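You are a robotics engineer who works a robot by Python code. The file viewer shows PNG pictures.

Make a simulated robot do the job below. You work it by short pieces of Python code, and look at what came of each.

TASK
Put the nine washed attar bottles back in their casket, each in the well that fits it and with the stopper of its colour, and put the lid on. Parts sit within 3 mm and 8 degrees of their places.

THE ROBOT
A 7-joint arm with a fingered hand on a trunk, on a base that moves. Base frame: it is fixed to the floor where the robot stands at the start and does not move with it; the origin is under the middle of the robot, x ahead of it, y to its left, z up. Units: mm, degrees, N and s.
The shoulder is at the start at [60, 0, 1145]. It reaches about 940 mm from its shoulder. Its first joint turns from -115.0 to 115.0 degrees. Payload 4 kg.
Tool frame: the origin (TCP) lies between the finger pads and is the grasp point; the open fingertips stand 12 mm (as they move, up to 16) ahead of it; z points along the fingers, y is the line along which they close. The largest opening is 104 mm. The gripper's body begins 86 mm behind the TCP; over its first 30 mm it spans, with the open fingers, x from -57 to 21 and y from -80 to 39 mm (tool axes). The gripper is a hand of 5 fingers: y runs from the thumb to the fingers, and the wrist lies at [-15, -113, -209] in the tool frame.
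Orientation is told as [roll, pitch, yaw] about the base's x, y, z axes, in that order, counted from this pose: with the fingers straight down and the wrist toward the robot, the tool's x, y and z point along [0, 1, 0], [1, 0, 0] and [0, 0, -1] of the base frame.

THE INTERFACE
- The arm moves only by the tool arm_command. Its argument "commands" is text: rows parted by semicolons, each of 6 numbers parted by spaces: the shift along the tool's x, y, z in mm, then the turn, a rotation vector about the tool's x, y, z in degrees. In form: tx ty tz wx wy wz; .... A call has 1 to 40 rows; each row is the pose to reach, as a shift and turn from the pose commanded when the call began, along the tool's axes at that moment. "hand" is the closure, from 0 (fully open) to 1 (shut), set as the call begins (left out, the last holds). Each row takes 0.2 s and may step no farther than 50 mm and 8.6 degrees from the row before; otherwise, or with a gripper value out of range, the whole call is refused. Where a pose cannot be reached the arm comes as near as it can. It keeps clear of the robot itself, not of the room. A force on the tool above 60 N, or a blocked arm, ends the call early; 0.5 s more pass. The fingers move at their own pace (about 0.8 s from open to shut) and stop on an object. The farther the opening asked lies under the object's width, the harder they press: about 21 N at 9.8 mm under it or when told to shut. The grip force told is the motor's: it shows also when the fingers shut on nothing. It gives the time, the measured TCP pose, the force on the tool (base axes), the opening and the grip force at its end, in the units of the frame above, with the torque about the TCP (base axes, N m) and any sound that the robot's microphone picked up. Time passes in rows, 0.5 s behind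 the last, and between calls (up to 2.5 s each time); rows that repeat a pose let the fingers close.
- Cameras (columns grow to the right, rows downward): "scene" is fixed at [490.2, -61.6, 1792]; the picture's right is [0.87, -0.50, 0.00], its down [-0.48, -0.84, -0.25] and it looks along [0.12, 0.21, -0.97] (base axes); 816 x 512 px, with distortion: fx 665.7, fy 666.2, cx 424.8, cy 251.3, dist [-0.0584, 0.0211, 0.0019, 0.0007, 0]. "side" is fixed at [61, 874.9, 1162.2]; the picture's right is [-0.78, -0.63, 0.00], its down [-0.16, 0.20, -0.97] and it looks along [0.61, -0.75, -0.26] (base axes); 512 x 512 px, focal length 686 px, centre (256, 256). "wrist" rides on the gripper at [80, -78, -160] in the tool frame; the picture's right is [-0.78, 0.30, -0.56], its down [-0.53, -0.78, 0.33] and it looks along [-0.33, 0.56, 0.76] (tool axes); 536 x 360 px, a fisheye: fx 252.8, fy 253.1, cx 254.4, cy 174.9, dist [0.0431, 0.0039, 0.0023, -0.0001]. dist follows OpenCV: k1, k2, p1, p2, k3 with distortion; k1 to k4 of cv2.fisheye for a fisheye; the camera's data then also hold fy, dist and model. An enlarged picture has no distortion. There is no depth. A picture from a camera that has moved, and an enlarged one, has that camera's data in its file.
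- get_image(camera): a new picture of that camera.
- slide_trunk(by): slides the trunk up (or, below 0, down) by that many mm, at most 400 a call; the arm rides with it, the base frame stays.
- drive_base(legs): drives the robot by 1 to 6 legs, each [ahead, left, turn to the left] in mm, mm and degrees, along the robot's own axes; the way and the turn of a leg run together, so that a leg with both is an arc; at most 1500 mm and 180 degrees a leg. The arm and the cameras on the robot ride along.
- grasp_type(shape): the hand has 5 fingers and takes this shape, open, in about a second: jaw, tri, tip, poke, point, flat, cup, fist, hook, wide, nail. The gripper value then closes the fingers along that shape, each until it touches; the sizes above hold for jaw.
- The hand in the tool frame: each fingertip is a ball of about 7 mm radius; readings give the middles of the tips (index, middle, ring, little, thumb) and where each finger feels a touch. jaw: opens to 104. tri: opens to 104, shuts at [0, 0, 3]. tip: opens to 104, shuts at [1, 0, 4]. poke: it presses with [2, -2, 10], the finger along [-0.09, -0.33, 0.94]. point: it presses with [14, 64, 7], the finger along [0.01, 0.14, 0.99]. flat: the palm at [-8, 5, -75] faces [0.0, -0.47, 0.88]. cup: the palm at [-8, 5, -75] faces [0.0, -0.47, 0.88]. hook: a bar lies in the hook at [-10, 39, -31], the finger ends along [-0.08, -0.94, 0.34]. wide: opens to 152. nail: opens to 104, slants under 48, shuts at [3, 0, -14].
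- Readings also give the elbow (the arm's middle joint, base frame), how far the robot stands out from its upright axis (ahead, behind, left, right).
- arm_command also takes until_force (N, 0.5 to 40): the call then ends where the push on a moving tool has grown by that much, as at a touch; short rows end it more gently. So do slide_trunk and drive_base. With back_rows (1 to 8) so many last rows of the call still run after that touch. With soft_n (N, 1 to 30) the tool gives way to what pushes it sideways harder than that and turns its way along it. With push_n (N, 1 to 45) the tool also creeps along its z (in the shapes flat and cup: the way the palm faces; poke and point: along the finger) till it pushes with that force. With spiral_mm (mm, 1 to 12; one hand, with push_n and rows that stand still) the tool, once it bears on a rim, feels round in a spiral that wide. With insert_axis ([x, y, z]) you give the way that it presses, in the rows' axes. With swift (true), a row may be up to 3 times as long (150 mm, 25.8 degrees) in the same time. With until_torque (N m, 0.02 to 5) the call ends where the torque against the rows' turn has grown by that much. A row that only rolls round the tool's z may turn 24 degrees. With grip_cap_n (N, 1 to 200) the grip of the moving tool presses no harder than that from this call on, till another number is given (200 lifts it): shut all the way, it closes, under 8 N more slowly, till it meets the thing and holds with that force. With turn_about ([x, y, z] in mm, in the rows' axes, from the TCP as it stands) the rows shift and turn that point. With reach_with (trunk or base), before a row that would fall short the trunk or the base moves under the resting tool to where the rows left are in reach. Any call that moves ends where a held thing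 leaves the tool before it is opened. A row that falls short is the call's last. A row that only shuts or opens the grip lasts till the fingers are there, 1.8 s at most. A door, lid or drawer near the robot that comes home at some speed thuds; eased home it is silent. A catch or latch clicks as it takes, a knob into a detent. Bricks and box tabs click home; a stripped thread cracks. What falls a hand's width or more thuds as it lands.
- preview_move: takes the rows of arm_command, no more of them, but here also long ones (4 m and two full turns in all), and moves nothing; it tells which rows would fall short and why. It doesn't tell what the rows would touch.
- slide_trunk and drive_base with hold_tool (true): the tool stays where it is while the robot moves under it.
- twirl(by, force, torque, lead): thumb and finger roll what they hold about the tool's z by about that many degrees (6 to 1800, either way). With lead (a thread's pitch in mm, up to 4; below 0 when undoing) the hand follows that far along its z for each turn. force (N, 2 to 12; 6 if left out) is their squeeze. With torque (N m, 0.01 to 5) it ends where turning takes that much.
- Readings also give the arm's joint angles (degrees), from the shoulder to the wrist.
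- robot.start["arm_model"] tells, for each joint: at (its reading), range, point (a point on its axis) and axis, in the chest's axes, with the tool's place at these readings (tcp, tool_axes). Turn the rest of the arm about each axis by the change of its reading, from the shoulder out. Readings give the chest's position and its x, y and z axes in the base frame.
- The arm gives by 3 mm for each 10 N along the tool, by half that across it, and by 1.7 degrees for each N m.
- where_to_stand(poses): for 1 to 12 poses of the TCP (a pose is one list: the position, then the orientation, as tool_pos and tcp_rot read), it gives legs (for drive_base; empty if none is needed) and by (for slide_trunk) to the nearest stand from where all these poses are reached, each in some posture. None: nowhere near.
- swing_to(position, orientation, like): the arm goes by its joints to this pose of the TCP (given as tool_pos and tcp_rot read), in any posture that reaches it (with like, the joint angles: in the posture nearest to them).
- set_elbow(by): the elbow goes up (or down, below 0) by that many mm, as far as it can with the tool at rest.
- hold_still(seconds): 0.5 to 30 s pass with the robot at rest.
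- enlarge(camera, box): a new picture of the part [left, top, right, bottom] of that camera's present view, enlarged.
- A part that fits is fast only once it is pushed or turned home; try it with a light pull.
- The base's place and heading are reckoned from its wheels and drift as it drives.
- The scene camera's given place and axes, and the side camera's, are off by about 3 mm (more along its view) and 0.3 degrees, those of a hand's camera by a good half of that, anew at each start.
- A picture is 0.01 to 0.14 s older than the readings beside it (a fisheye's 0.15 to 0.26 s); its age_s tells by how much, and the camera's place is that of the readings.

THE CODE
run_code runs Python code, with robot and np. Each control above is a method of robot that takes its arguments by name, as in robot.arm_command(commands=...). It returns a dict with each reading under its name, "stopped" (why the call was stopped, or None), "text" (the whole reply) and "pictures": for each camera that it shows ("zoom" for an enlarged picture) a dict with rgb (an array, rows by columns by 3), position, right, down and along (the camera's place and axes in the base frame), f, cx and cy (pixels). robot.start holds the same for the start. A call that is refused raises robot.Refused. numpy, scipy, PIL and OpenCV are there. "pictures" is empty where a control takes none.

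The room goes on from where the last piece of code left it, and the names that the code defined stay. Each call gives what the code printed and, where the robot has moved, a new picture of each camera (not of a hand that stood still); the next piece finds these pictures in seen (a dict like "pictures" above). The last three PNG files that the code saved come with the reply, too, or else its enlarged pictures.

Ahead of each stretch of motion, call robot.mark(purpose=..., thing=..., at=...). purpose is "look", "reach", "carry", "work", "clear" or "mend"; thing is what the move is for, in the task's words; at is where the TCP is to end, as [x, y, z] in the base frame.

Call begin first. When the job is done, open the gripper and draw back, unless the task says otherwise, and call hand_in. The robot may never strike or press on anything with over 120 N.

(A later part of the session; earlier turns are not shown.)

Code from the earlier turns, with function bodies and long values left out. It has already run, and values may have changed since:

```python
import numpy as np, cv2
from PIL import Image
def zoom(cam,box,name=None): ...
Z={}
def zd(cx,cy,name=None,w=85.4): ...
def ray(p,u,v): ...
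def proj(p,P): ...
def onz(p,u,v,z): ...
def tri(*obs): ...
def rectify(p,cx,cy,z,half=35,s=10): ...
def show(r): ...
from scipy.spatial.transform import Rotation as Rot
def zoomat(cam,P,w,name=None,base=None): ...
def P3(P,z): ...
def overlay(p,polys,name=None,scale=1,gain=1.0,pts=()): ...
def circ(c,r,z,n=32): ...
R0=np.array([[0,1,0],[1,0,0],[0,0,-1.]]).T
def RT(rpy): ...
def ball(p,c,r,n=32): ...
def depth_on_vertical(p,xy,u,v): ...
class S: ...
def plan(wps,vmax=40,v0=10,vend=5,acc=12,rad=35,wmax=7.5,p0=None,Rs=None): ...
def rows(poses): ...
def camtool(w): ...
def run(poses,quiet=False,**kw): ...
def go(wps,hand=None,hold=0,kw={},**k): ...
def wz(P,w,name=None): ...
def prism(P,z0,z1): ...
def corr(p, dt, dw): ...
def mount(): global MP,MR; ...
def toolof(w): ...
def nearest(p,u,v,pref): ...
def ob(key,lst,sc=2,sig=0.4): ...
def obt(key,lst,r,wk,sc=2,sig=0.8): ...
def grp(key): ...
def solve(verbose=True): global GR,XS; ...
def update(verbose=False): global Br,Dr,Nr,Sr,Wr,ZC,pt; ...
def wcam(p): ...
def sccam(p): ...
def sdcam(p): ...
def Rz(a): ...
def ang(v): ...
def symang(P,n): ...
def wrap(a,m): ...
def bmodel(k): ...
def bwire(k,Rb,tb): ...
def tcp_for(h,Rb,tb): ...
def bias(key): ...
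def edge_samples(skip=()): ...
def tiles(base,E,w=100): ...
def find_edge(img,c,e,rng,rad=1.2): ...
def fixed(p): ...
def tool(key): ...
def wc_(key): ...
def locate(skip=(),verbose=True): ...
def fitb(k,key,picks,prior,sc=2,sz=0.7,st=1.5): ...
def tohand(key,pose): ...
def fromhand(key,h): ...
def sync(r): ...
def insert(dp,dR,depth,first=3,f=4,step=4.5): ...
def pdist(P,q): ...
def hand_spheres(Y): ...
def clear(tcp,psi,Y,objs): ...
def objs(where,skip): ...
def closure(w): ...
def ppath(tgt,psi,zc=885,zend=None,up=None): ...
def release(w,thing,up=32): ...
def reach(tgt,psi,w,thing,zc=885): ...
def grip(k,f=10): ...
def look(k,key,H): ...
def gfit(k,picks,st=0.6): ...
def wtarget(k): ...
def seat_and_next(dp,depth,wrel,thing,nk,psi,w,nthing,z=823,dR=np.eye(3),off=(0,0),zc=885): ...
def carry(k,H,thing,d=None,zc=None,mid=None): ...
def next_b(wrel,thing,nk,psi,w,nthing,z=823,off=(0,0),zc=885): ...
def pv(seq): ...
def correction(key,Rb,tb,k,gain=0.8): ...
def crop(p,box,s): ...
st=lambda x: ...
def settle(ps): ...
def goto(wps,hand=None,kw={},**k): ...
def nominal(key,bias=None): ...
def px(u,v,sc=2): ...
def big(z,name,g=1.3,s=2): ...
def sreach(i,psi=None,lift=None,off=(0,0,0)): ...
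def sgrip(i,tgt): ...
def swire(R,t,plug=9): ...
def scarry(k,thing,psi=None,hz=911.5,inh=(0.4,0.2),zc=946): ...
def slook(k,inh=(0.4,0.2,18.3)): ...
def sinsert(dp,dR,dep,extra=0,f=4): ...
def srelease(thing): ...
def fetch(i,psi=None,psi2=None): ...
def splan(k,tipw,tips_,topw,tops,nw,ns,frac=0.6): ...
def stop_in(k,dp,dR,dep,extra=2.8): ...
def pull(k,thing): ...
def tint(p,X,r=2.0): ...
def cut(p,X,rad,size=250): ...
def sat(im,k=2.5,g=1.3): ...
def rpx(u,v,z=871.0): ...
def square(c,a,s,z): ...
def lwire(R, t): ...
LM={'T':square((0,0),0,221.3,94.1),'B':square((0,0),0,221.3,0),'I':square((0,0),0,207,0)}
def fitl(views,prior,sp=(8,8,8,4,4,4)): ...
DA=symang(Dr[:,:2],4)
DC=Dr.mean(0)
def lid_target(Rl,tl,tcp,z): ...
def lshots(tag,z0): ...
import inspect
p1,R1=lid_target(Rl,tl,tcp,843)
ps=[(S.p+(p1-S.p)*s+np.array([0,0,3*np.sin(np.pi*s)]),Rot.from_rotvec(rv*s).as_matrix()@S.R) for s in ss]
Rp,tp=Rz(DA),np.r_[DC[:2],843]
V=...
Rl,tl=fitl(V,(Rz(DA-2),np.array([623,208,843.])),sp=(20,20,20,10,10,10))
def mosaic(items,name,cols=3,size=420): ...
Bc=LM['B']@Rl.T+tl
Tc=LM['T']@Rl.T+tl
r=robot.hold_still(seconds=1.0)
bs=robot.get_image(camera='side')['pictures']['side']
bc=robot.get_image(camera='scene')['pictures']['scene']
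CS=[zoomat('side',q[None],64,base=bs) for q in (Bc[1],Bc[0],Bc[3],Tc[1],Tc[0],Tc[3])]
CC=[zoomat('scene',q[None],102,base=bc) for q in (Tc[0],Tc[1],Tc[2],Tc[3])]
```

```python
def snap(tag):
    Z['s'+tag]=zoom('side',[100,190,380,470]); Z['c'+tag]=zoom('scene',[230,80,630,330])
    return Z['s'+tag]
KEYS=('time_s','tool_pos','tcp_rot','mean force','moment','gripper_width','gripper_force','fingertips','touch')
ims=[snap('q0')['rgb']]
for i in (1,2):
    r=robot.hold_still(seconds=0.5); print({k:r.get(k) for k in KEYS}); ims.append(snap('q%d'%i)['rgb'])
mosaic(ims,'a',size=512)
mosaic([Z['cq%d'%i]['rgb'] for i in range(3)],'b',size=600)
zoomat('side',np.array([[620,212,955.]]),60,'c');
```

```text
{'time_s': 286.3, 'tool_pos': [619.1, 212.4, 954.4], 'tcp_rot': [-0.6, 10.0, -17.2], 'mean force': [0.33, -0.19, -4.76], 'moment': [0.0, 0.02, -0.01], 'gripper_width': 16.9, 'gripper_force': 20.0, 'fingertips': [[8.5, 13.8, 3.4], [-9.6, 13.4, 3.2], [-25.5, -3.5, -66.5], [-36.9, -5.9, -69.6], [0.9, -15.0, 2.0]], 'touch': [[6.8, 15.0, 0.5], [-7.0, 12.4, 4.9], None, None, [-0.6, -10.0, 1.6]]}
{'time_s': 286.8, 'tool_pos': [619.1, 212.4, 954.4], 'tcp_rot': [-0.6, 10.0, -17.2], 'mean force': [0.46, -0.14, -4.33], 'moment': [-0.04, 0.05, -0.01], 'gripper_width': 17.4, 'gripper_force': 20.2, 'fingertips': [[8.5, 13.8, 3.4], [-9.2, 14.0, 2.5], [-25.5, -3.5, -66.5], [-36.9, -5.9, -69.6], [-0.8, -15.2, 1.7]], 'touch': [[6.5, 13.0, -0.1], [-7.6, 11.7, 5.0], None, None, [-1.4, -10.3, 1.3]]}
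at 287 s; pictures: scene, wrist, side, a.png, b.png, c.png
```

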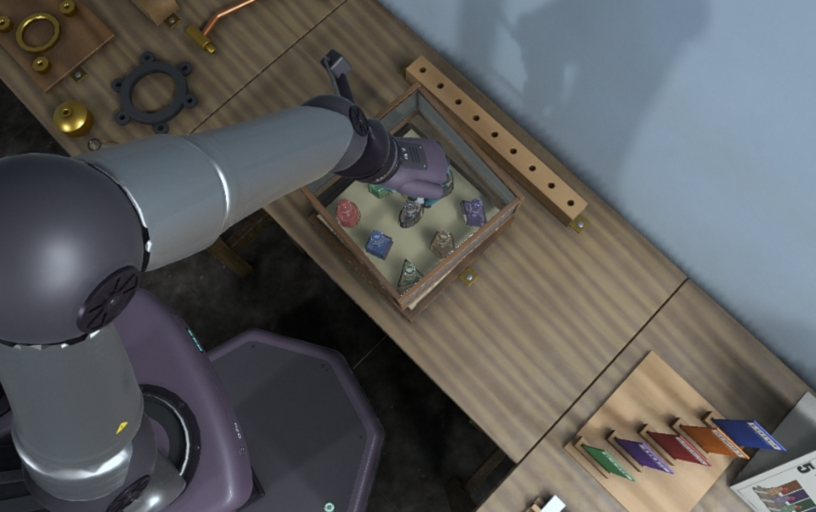

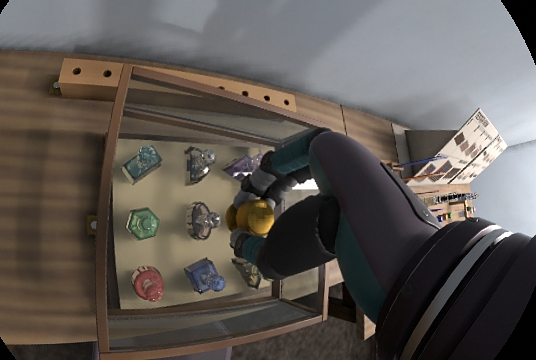

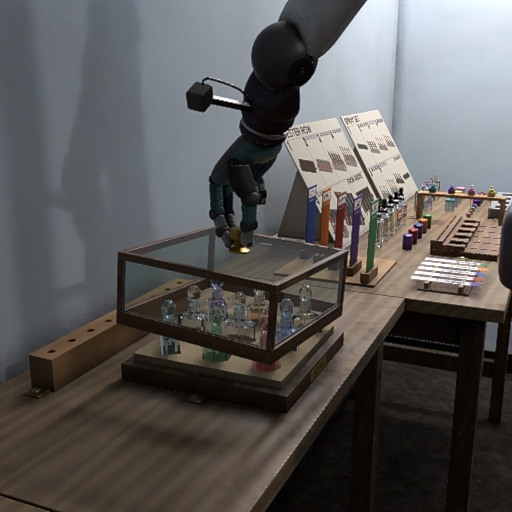

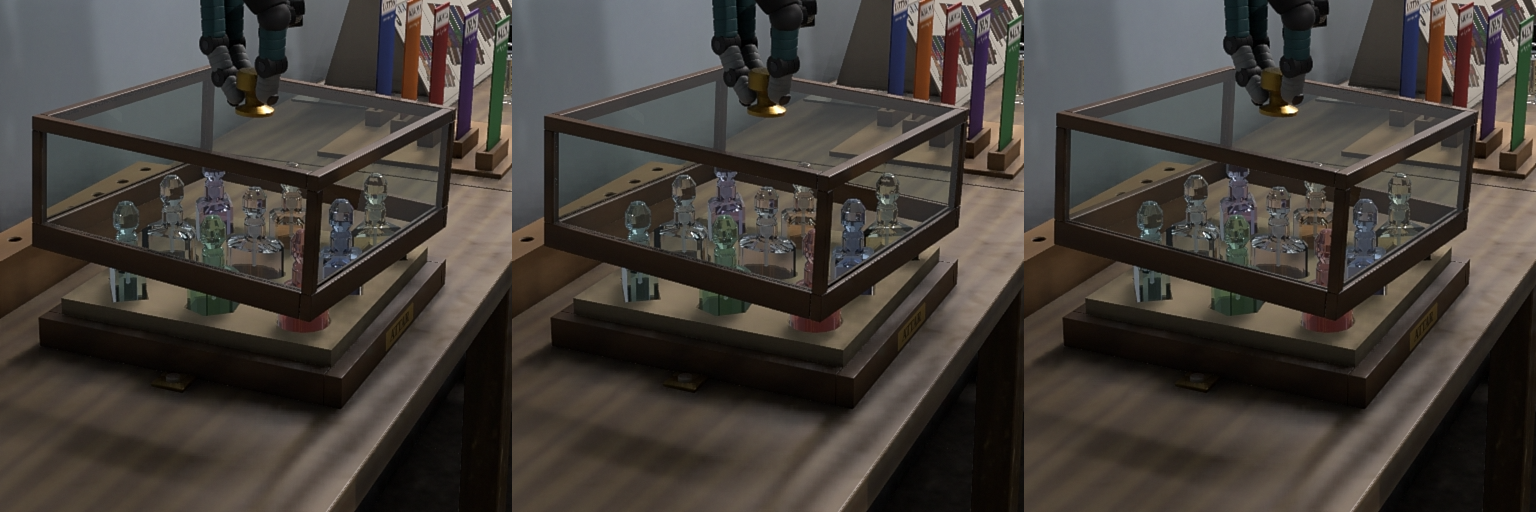

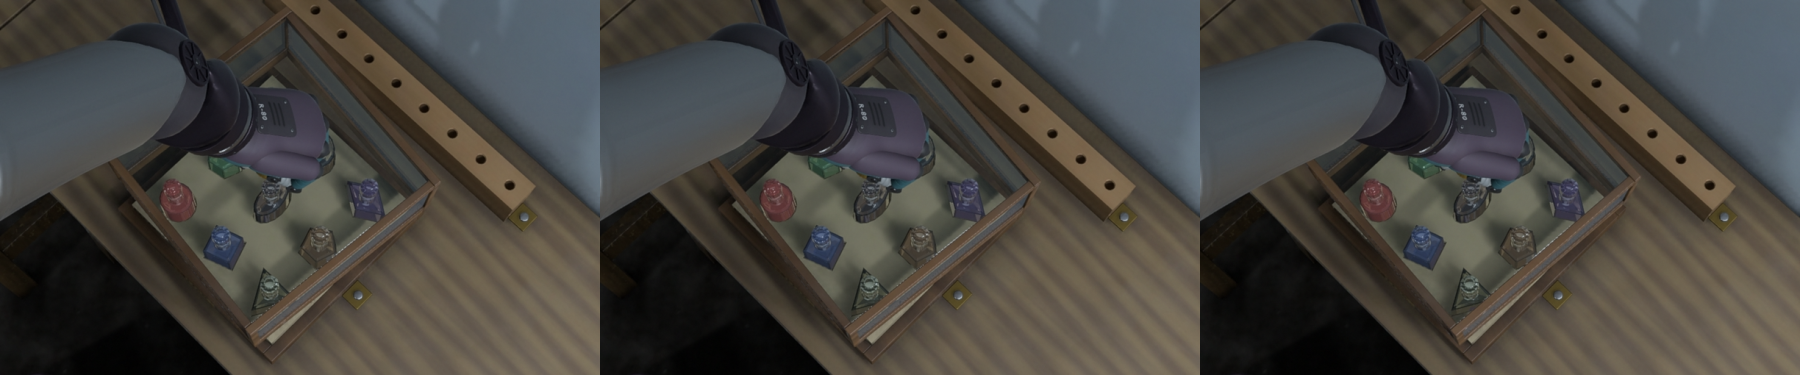

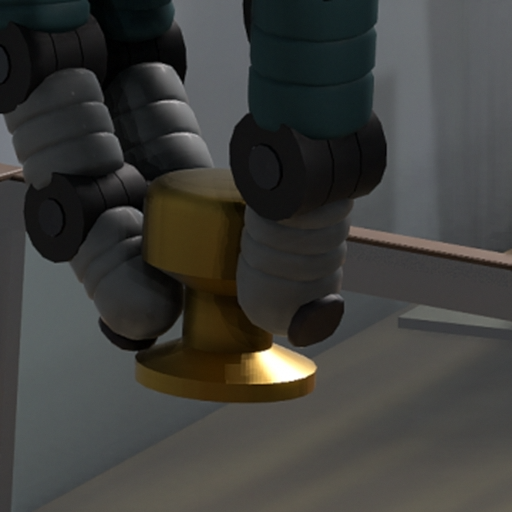

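```python
import time
from scipy.ndimage import map_coordinates, gaussian_filter
from scipy.optimize import minimize
h=110.65; HH=94.1
def seg(a,b,n=30,m=0.06): return np.array(a)+np.linspace(m,1-m,n)[:,None]*(np.array(b,float)-np.array(a))
FL,AL,AR,FR=(-h,h),(h,h),(h,-h),(-h,-h)   # front-left, far-left, far-right, front-right
T_=lambda c:(c[0],c[1],HH); B_=lambda c:(c[0],c[1],0)
# (a,b,polarity) ; polarity 1: darker inside the hull, 0: any
ES={'side':[(B_(AL),T_(AL),1,20),(B_(FR),T_(FR),1,20),(B_(AL),B_(FL),1,40),(B_(FL),B_(FR),1,30),(T_(AL),T_(AR),1,30),(T_(AR),T_(FR),0,20)],
    'scene':[(T_(AL),T_(AR),0,40),(T_(FL),T_(AL),0,40),(T_(AR),T_(FR),0,40),(T_(FR),T_(FL),0,40),(B_(AR),B_(FR),0,30)]}
def shot():
    return {'side':sdcam(zoom('side',[105,190,365,450])),'scene':sccam(zoom('scene',[230,75,630,325]))}
def track(sh,R,t,stages=((5,3.0),(2.5,1.5),(1.0,0.8)),starts=((0,0,0,0,0,0),),verbose=True):
    def pose(x): return Rot.from_rotvec(x[3:],degrees=True).as_matrix()@R,t+x[:3]
    best=None
    IM={(k,sg):[gaussian_filter(np.log(sh[k]['rgb'][...,c].astype(float)+12),sg) for c in range(3)] for k in sh for _,sg in stages}
    def score(x,d,sg):
        Rr,tt=pose(x); s=0
        for k in sh:
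            c=sh[k]; cen=proj(c,[tt+Rr@[0,0,47]])[0]
            for a,b,pol,n in ES[k]:
                uv=proj(c,seg(a,b,n)@Rr.T+tt); e=uv[-1]-uv[0]; nn=np.array([-e[1],e[0]])/np.linalg.norm(e)
                if (uv.mean(0)-cen)@nn<0: nn=-nn
                o=uv+nn*d*0.5; i=uv-nn*d*0.5
                D=np.array([map_coordinates(im,o.T[::-1],order=1,mode='nearest')-map_coordinates(im,i.T[::-1],order=1,mode='nearest') for im in IM[(k,sg)]])
                v=D.mean(0) if pol else np.sqrt((D**2).mean(0)+ 2*((D-D.mean(0))**2).mean(0))
                s+=np.tanh(v/0.25).sum()*(1 if pol else 0.6)
        return -s
    for x in starts:
        x=np.array(x,float)
        for d,sg in stages:
            q=minimize(score,x,args=(d,sg),method='Nelder-Mead',options=dict(initial_simplex=np.vstack([x,x+np.diag([1,1,1,.4,.4,.4])*d*0.6]),xatol=0.03,fatol=0.02,maxfev=500)); x=q.x
        if best is None or q.fun<best[0]: best=(q.fun,x)
    Rr,tt=pose(best[1])
    if verbose: print('lid off',tt-np.r_[DC[:2],0],'rot',Rot.from_matrix(Rr@Rz(-DA)).as_rotvec(degrees=True),'score %.1f'%-best[0])
    return Rr,tt
sh=shot(); t0=time.time()
Rl,tl=track(sh,Rot.from_rotvec([0,-3,-5.5],degrees=True).as_matrix()@Rz(DA),np.array([628,211,843.]),starts=[(0,0,0,0,0,0),(3,0,0,0,-1.5,0),(0,3,0,1.5,0,0)])
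print(time.time()-t0)
overlay(sh['side'],lwire(Rl,tl),'a',2,gain=1.4); overlay(sh['scene'],lwire(Rl,tl),'b',1.6,gain=1.4);
```

```text
lid off [  3.14   5.71 842.19] rot [ 3.16 -1.13 -4.29] score 132.4
1.7403664588928223
at 287 s; pictures: a.png, b.png
```

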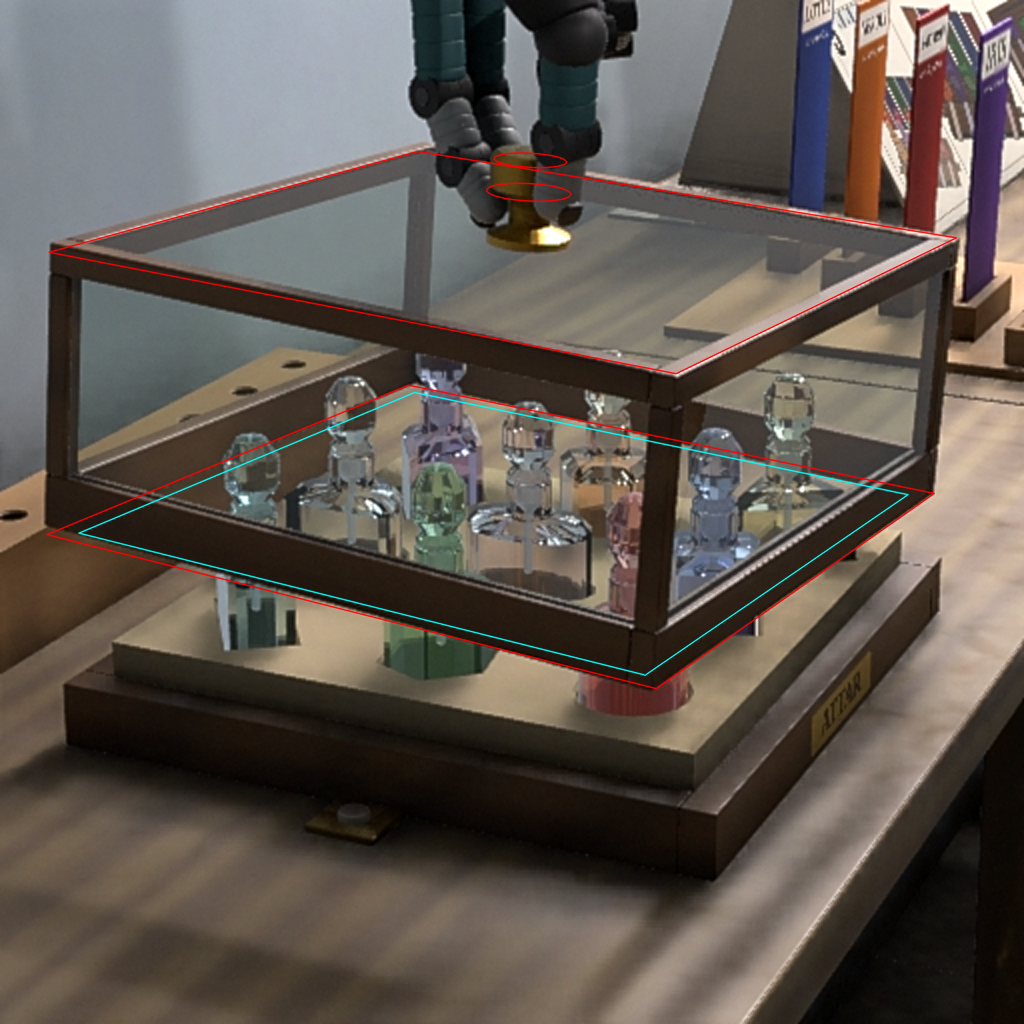

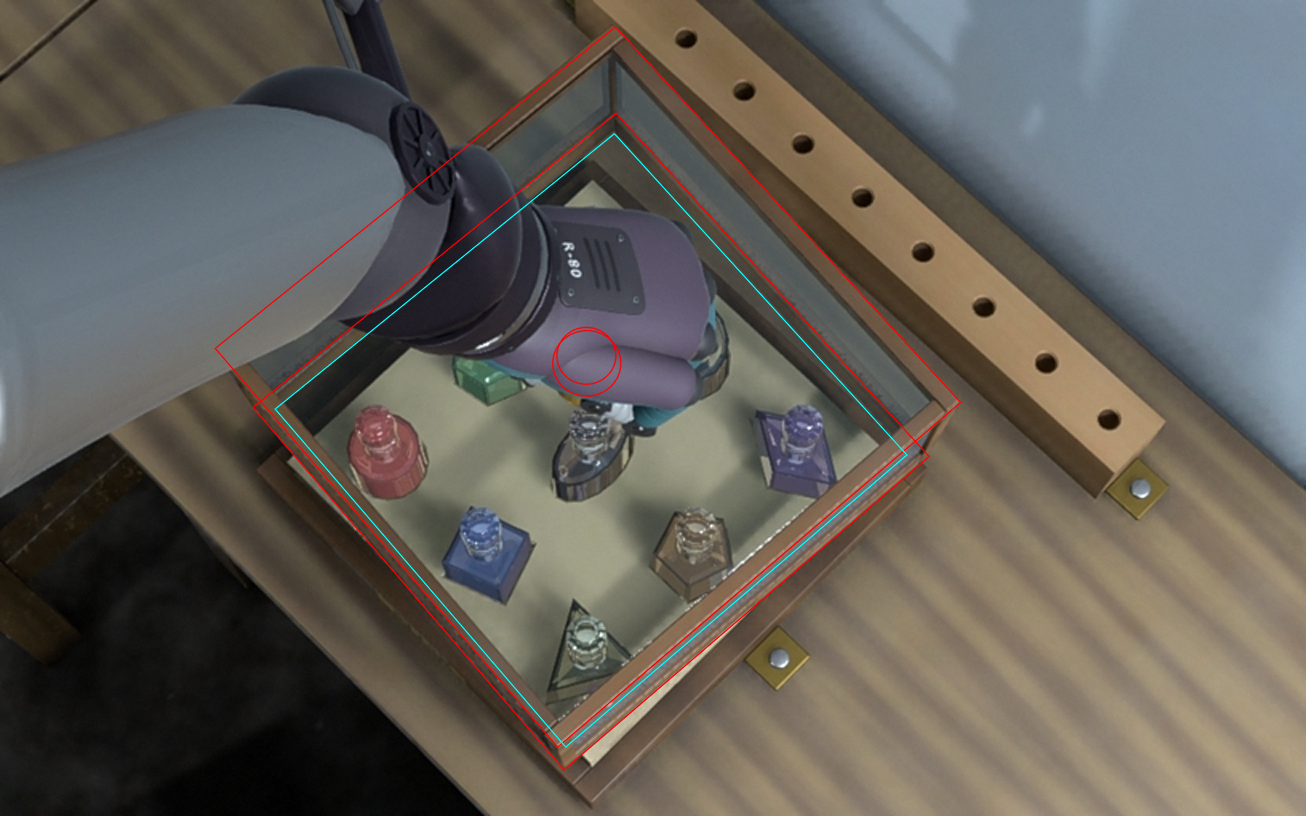

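```python
Hz=lambda c,z:(c[0],c[1],z)
ES['side']=[(B_(AL),T_(AL),1,30),(B_(FR),T_(FR),1,30),(B_(AL),B_(FL),1,40),(B_(FL),B_(FR),1,30),(T_(AL),T_(FL),1,30),(Hz(AL,HH-8.3),Hz(FL,HH-8.3),-1,30),(Hz(FL,HH-8.3),Hz(FR,HH-8.3),-1,20)]
src=inspect.getsource(track).replace("v=D.mean(0) if pol else","v=pol*D.mean(0) if pol else")
exec(src)
rng=np.random.default_rng(0)
def starts(n,s=2.0):
    out=[np.zeros(6)]
    for i in range(n):
        w=rng.normal(size=3)*s; d=np.cross(np.radians(w),[0,0,-112])+rng.normal(size=3)*0.7
        out.append(np.r_[d,w])
    return out
Rl,tl=track(sh,Rl,tl,starts=starts(10))
overlay(sh['side'],lwire(Rl,tl),'a',2,gain=1.4); overlay(sh['scene'],lwire(Rl,tl),'b',1.6,gain=1.4);
```

```text
lid off [  3.59   5.77 844.2 ] rot [ 2.83 -2.03 -4.49] score 183.2
at 287 s; pictures: a.png, b.png
```

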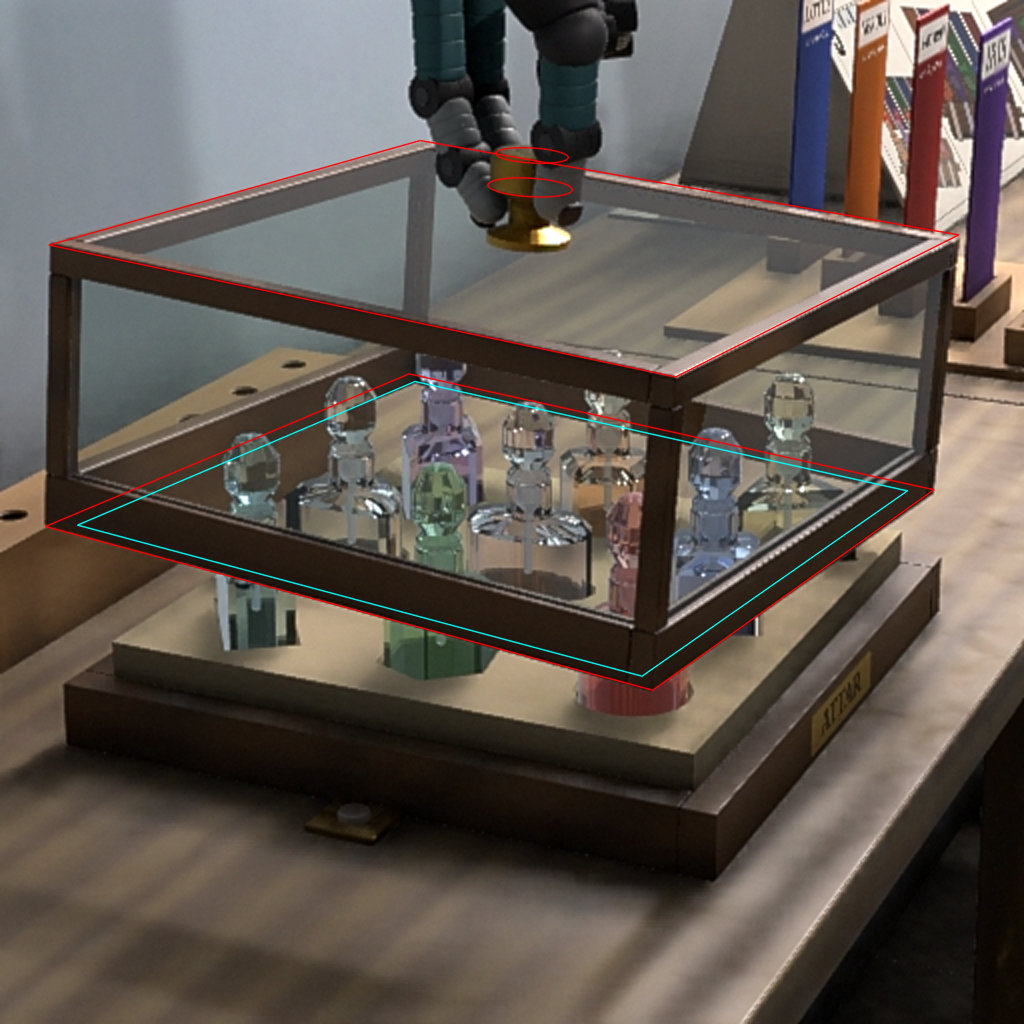

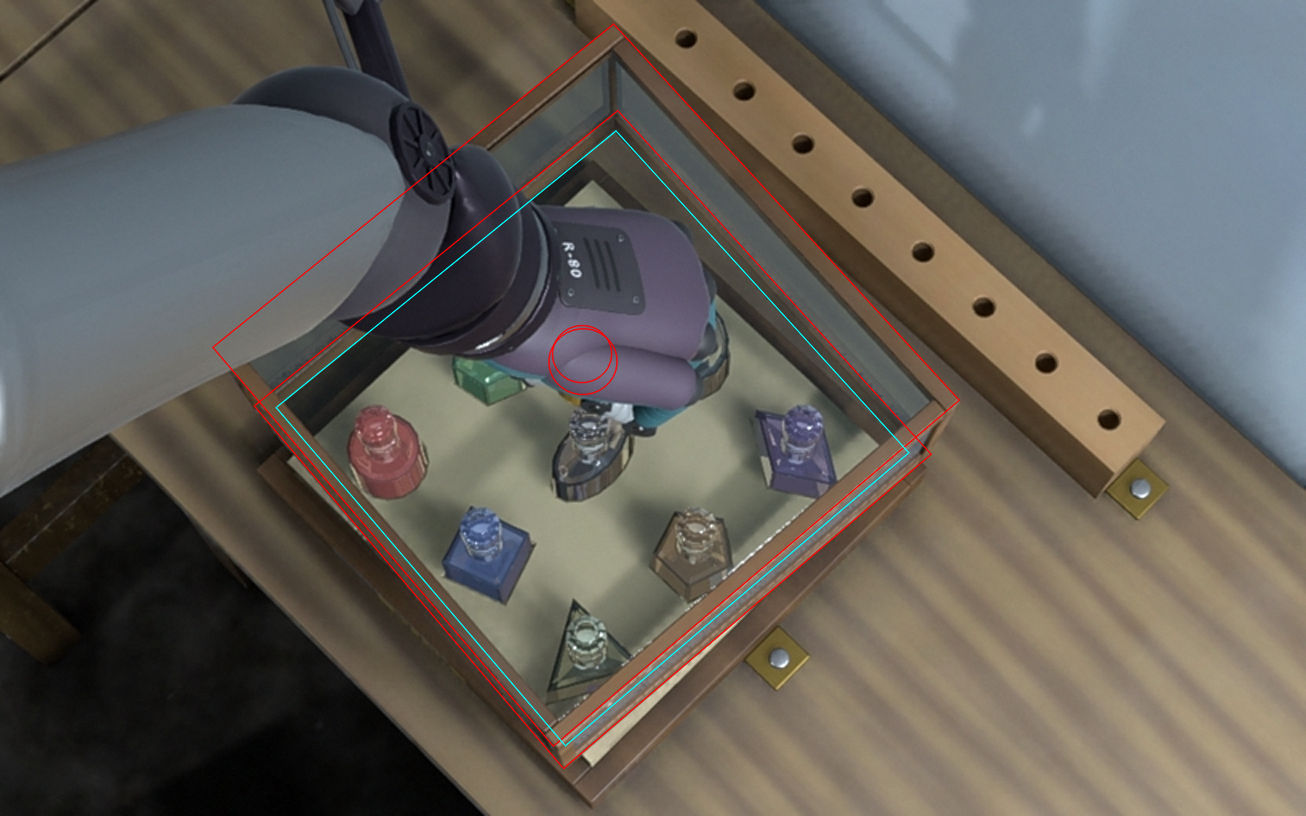

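```python
robot.mark(purpose='mend',thing='lid',at=S.p.round().tolist())
r=run([(S.p.copy(),S.R.copy())]*2,grip_cap_n=10,quiet=True); print({k:r.get(k) for k in KEYS}, r['stopped'])
sh=shot(); Rl,tl=track(sh,Rl,tl,starts=starts(10))
for i in range(2):
    r=robot.hold_still(seconds=0.5); print({k:r.get(k) for k in KEYS})
    sh=shot(); Rl,tl=track(sh,Rl,tl,starts=starts(10))
overlay(sh['side'],lwire(Rl,tl),'a',2,gain=1.4)
zoomat('side',np.array([[620,212,955.]]),60,'c');
```

```text
{'time_s': 287.9, 'tool_pos': [619.1, 212.4, 954.4], 'tcp_rot': [-0.6, 10.0, -17.2], 'mean force': [0.22, -0.03, -4.83], 'moment': [-0.01, 0.02, 0.02], 'gripper_width': 18.5, 'gripper_force': 10.3, 'fingertips': [[8.5, 13.8, 3.4], [-9.0, 14.4, 2.0], [-25.5, -3.5, -66.5], [-36.9, -5.9, -69.6], [-1.5, -17.0, 2.0]], 'touch': [[7.1, 12.8, -0.5], [-6.8, 11.7, 5.2], None, None, [-0.4, -10.3, 0.9]]} None
lid off [  5.33   3.3  842.91] rot [ 2.08 -2.54 -1.49] score 179.5
{'time_s': 288.4, 'tool_pos': [619.1, 212.4, 954.4], 'tcp_rot': [-0.6, 10.0, -17.2], 'mean force': [0.03, -0.14, -4.57], 'moment': [0.01, -0.01, 0.02], 'gripper_width': 20.1, 'gripper_force': 10.0, 'fingertips': [[8.5, 13.8, 3.4], [-9.0, 14.4, 2.0], [-25.5, -3.5, -66.5], [-36.9, -5.9, -69.6], [-1.5, -17.0, 2.0]], 'touch': [[7.2, 12.6, 0.0], [-6.6, 11.9, 4.3], None, None, [-0.3, -9.9, 1.3]]}
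lid off [  4.44   4.54 844.36] rot [ 2.27 -2.56 -2.34] score 185.3
{'time_s': 288.9, 'tool_pos': [619.1, 212.4, 954.4], 'tcp_rot': [-0.6, 10.0, -17.2], 'mean force': [-0.03, -0.19, -4.5], 'moment': [0.01, 0.02, 0.02], 'gripper_width': 19.8, 'gripper_force': 9.9, 'fingertips': [[8.5, 13.8, 3.4], [-9.0, 14.4, 2.0], [-25.5, -3.5, -66.5], [-36.9, -5.9, -69.6], [-1.5, -17.0, 2.0]], 'touch': [[7.0, 12.9, -1.3], [-7.3, 13.0, 4.3], None, None, [-0.9, -10.2, 1.3]]}
lid off [  4.46   4.45 844.27] rot [ 2.22 -2.54 -2.46] score 185.0
at 289 s; pictures: scene, wrist, side, a.png, c.png
```

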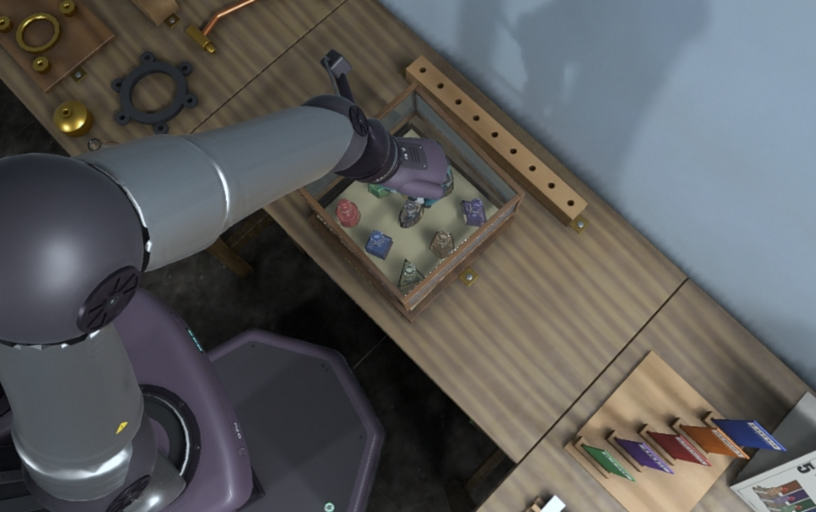

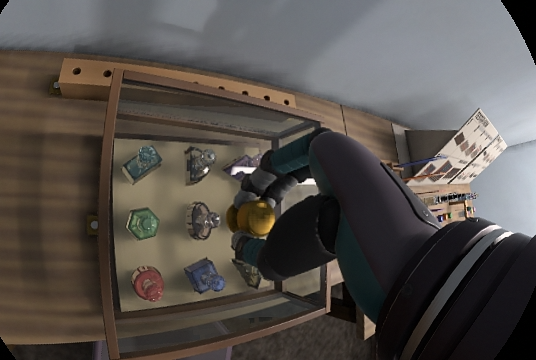

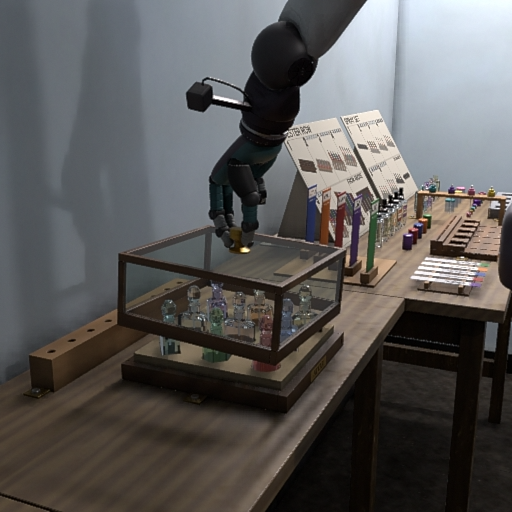

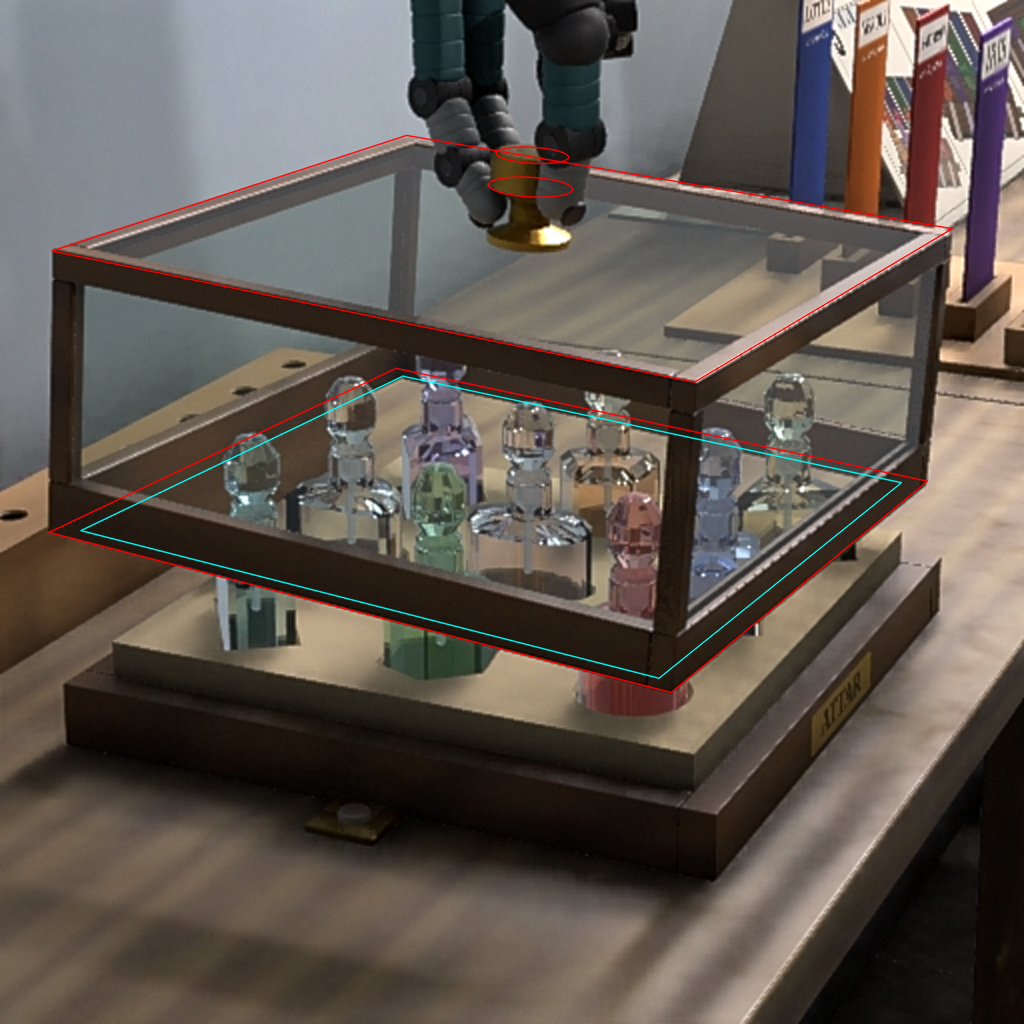

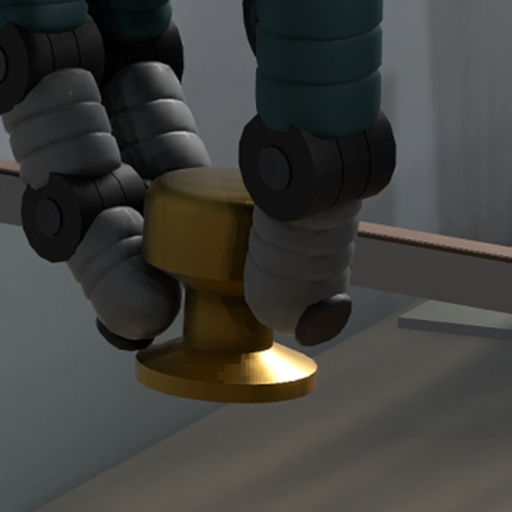

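```python
tcp=S.p+np.array([-2.1,-0.5,2.2])
pa,Ra=lid_target(Rl,tl,tcp,840); pb,Rb_=lid_target(Rl,tl,tcp,821.5)
print(pa,pb,Rot.from_matrix(Ra@R0.T).as_euler('xyz',degrees=True))
rv=Rot.from_matrix(Ra@S.R.T).as_rotvec()
sr=[0.12,0.38,0.68,0.9,1,1,1,1,1,1]; dz=[0,0,0,-1,-4,-9,-13.5,-16.8,-18.5,-18.5]
ps=[(S.p+(pa-S.p)*s+np.array([0,0,z]),Rot.from_rotvec(rv*s).as_matrix()@S.R) for s,z in zip(sr,dz)]
t=robot.preview_move(commands=rows(ps))['text']; assert 'every row is in reach' in t,t
robot.mark(purpose='carry',thing='lid',at=pb.round().tolist())
r=run(ps,quiet=True); print({k:r.get(k) for k in KEYS}, r['stopped'], r['joint angles'])
sh=shot(); Rl,tl=track(sh,Rz(DA),np.r_[DC[:2],821.],starts=starts(10,1.0))
overlay(sh['side'],lwire(Rl,tl),'a',2,gain=1.4); overlay(sh['scene'],lwire(Rl,tl),'b',1.6,gain=1.4);
```

```text
[622.15 212.47 948.52] [622.15 212.47 930.02] [ -3.48  11.91 -15.43]
{'time_s': 291.4, 'tool_pos': [618.6, 213.1, 930.3], 'tcp_rot': [-3.5, 11.7, -15.4], 'mean force': None, 'moment': [0.0, 0.02, 0.01], 'gripper_width': 19.7, 'gripper_force': 10.4, 'fingertips': [[8.5, 13.8, 3.4], [-9.1, 13.2, 3.0], [-25.5, -3.5, -66.5], [-36.9, -5.9, -69.6], [-1.5, -17.0, 2.0]], 'touch': [[6.7, 12.8, 1.5], [-7.6, 11.4, 4.6], None, None, [-0.8, -11.7, 1.0]]} None [-16.4, 31.8, 9.9, 112.6, 124.9, -28.5, -94.4]
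lid off [  8.    -6.33 813.89] rot [ 1.25  1.12 -2.34] score 126.7
at 291 s; pictures: scene, wrist, side, a.png, b.png
```

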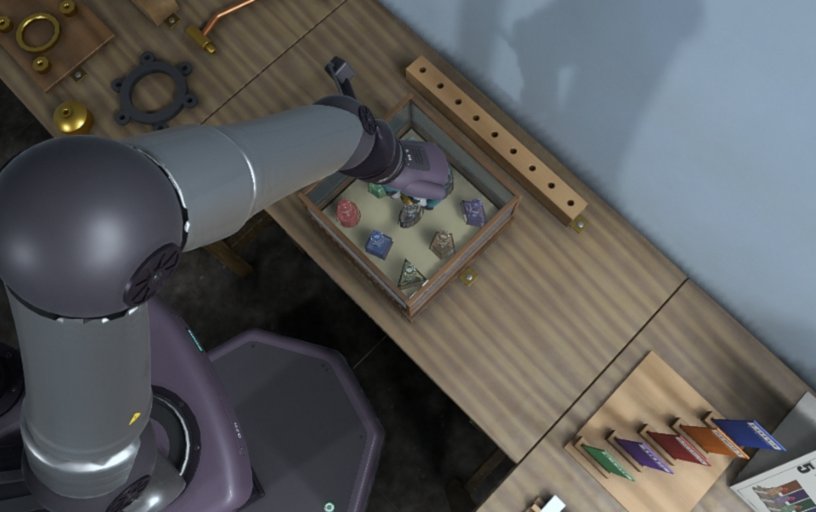

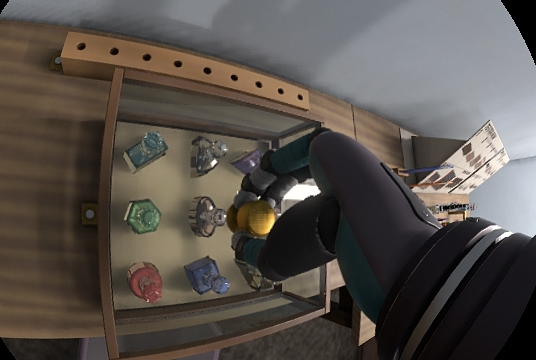

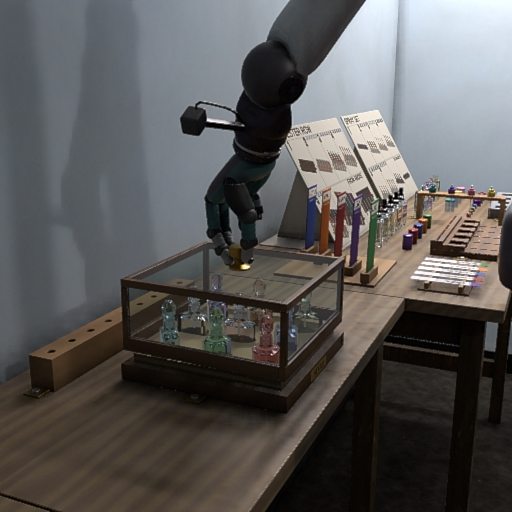

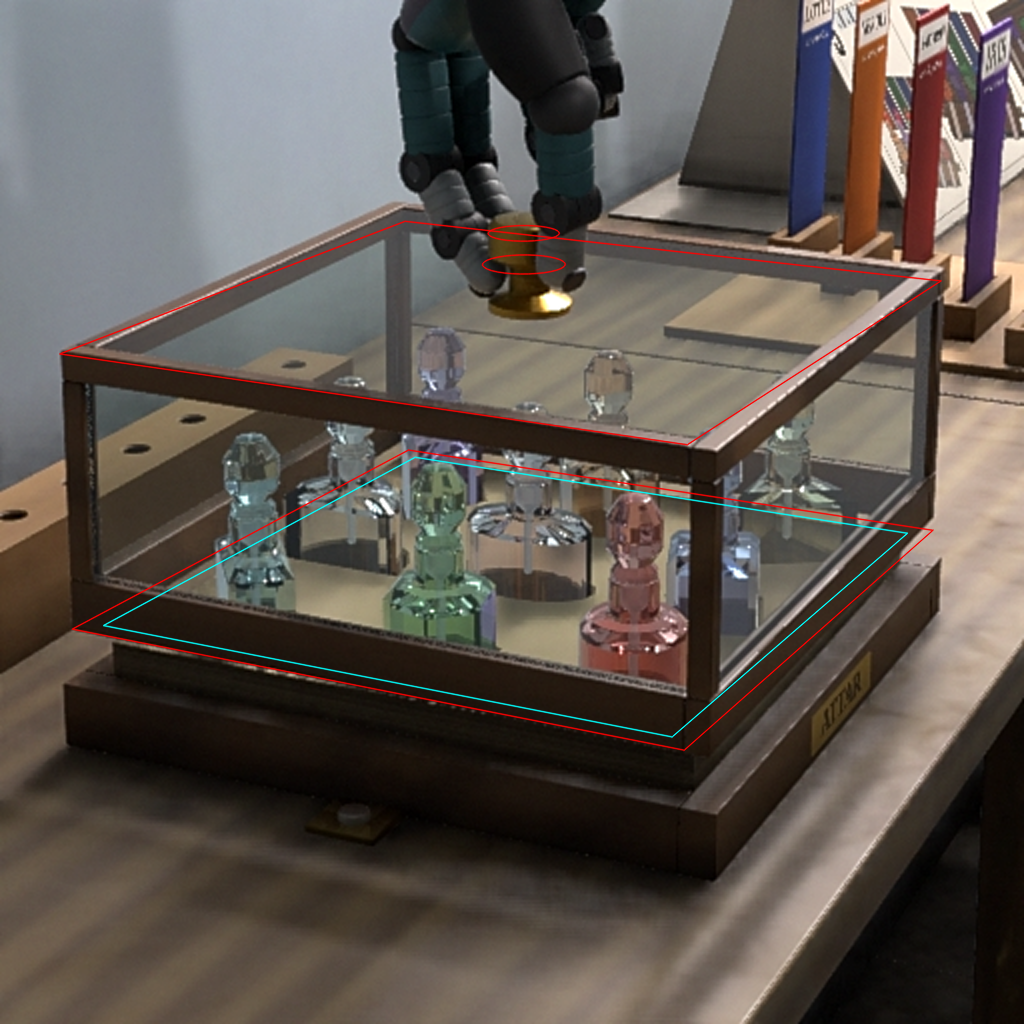

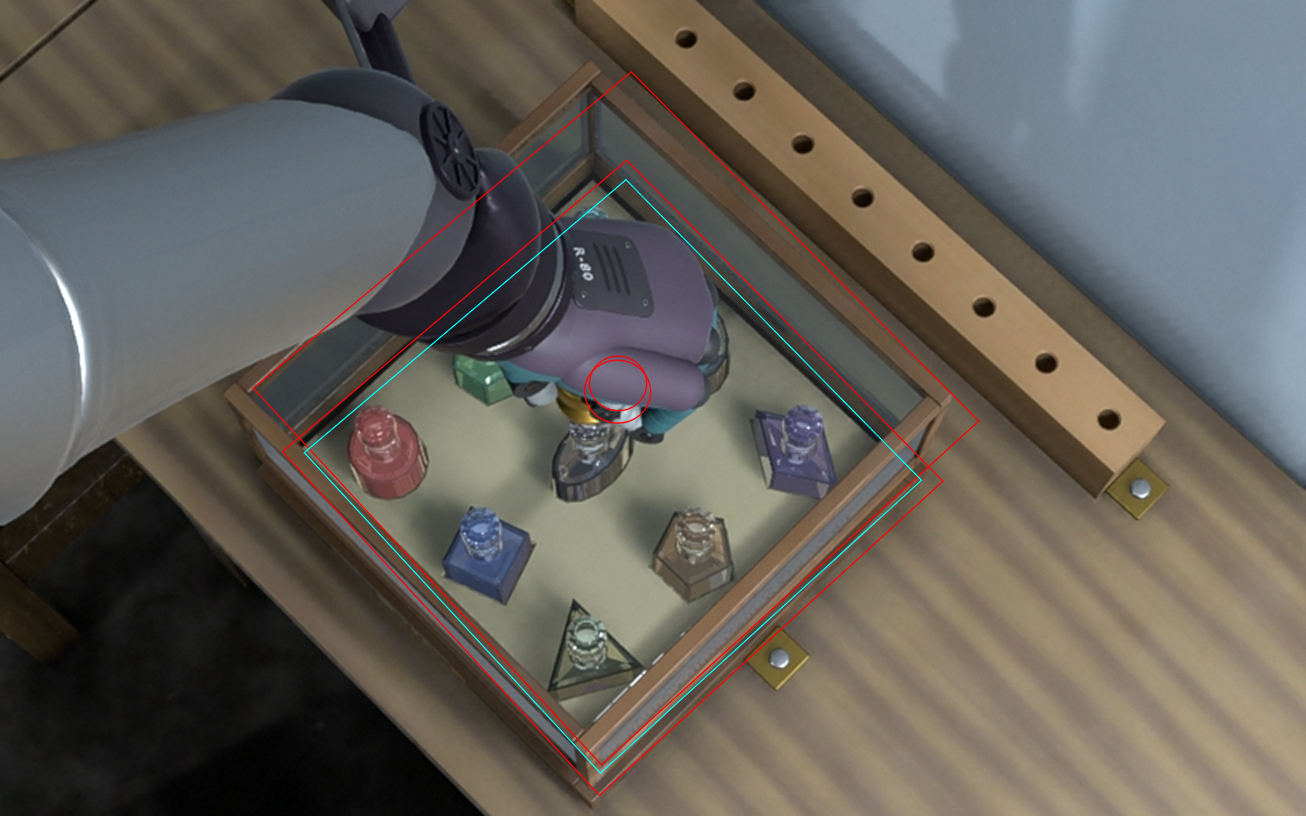

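```python
r=robot.hold_still(seconds=0.5); print({k:r.get(k) for k in KEYS})
Rp,tp=Rz(DA),np.r_[DC[:2],820.]
def corners(Rl,tl,gain=1.7):
    global CS,CC
    Bc=LM['B']@Rl.T+tl; Tc=LM['T']@Rl.T+tl
    bs=robot.get_image(camera='side')['pictures']['side']; bc=robot.get_image(camera='scene')['pictures']['scene']
    CS=[zoomat('side',q[None],64,base=bs) for q in (Bc[1],Bc[0],Bc[3],Tc[1],Tc[0],Tc[3])]
    CC=[zoomat('scene',q[None],102,base=bc) for q in (Tc[0],Tc[1],Tc[2],Tc[3])]
def showc(Rl,tl,gain=1.7):
    mosaic([overlay(sdcam(z),lwire(Rl,tl)[:2],gain=gain) for z in CS],'a',size=512)
    mosaic([overlay(sccam(z),lwire(Rl,tl)[:3],gain=gain) for z in CC],'b',cols=2,size=816)
corners(Rp,tp); showc(Rp,tp)
Z['lw6']=zoom('wrist',[60,40,380,360]); locate()
overlay(wc_('lw6'),lwire(Rp,tp),'c',2,gain=1.5);
```

```text
{'time_s': 291.9, 'tool_pos': [618.6, 212.9, 930.4], 'tcp_rot': [-3.5, 11.7, -15.4], 'mean force': [-0.04, 0.38, -4.04], 'moment': [0.03, 0.03, 0.0], 'gripper_width': 19.7, 'gripper_force': 9.7, 'fingertips': [[8.5, 13.8, 3.4], [-9.1, 13.2, 3.0], [-25.5, -3.5, -66.5], [-36.9, -5.9, -69.6], [0.6, -15.1, 2.2]], 'touch': [[7.4, 14.3, 2.0], [-7.2, 12.1, 3.8], None, None, [-0.7, -9.2, 1.6]]}
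locate [ 0.56  0.25  1.58 -0.01 -0.01  0.28] n 135 inl 84 med 0.28 {'deck': 28, 'rect': 12, 'hex': 5, 'half': 11, 'sq': 5, 'rh': 4, 'pent': 0, 'tri': 11, 'round': 5, 'oval': 3}
at 292 s; pictures: scene, wrist, side, a.png, b.png, c.png
```

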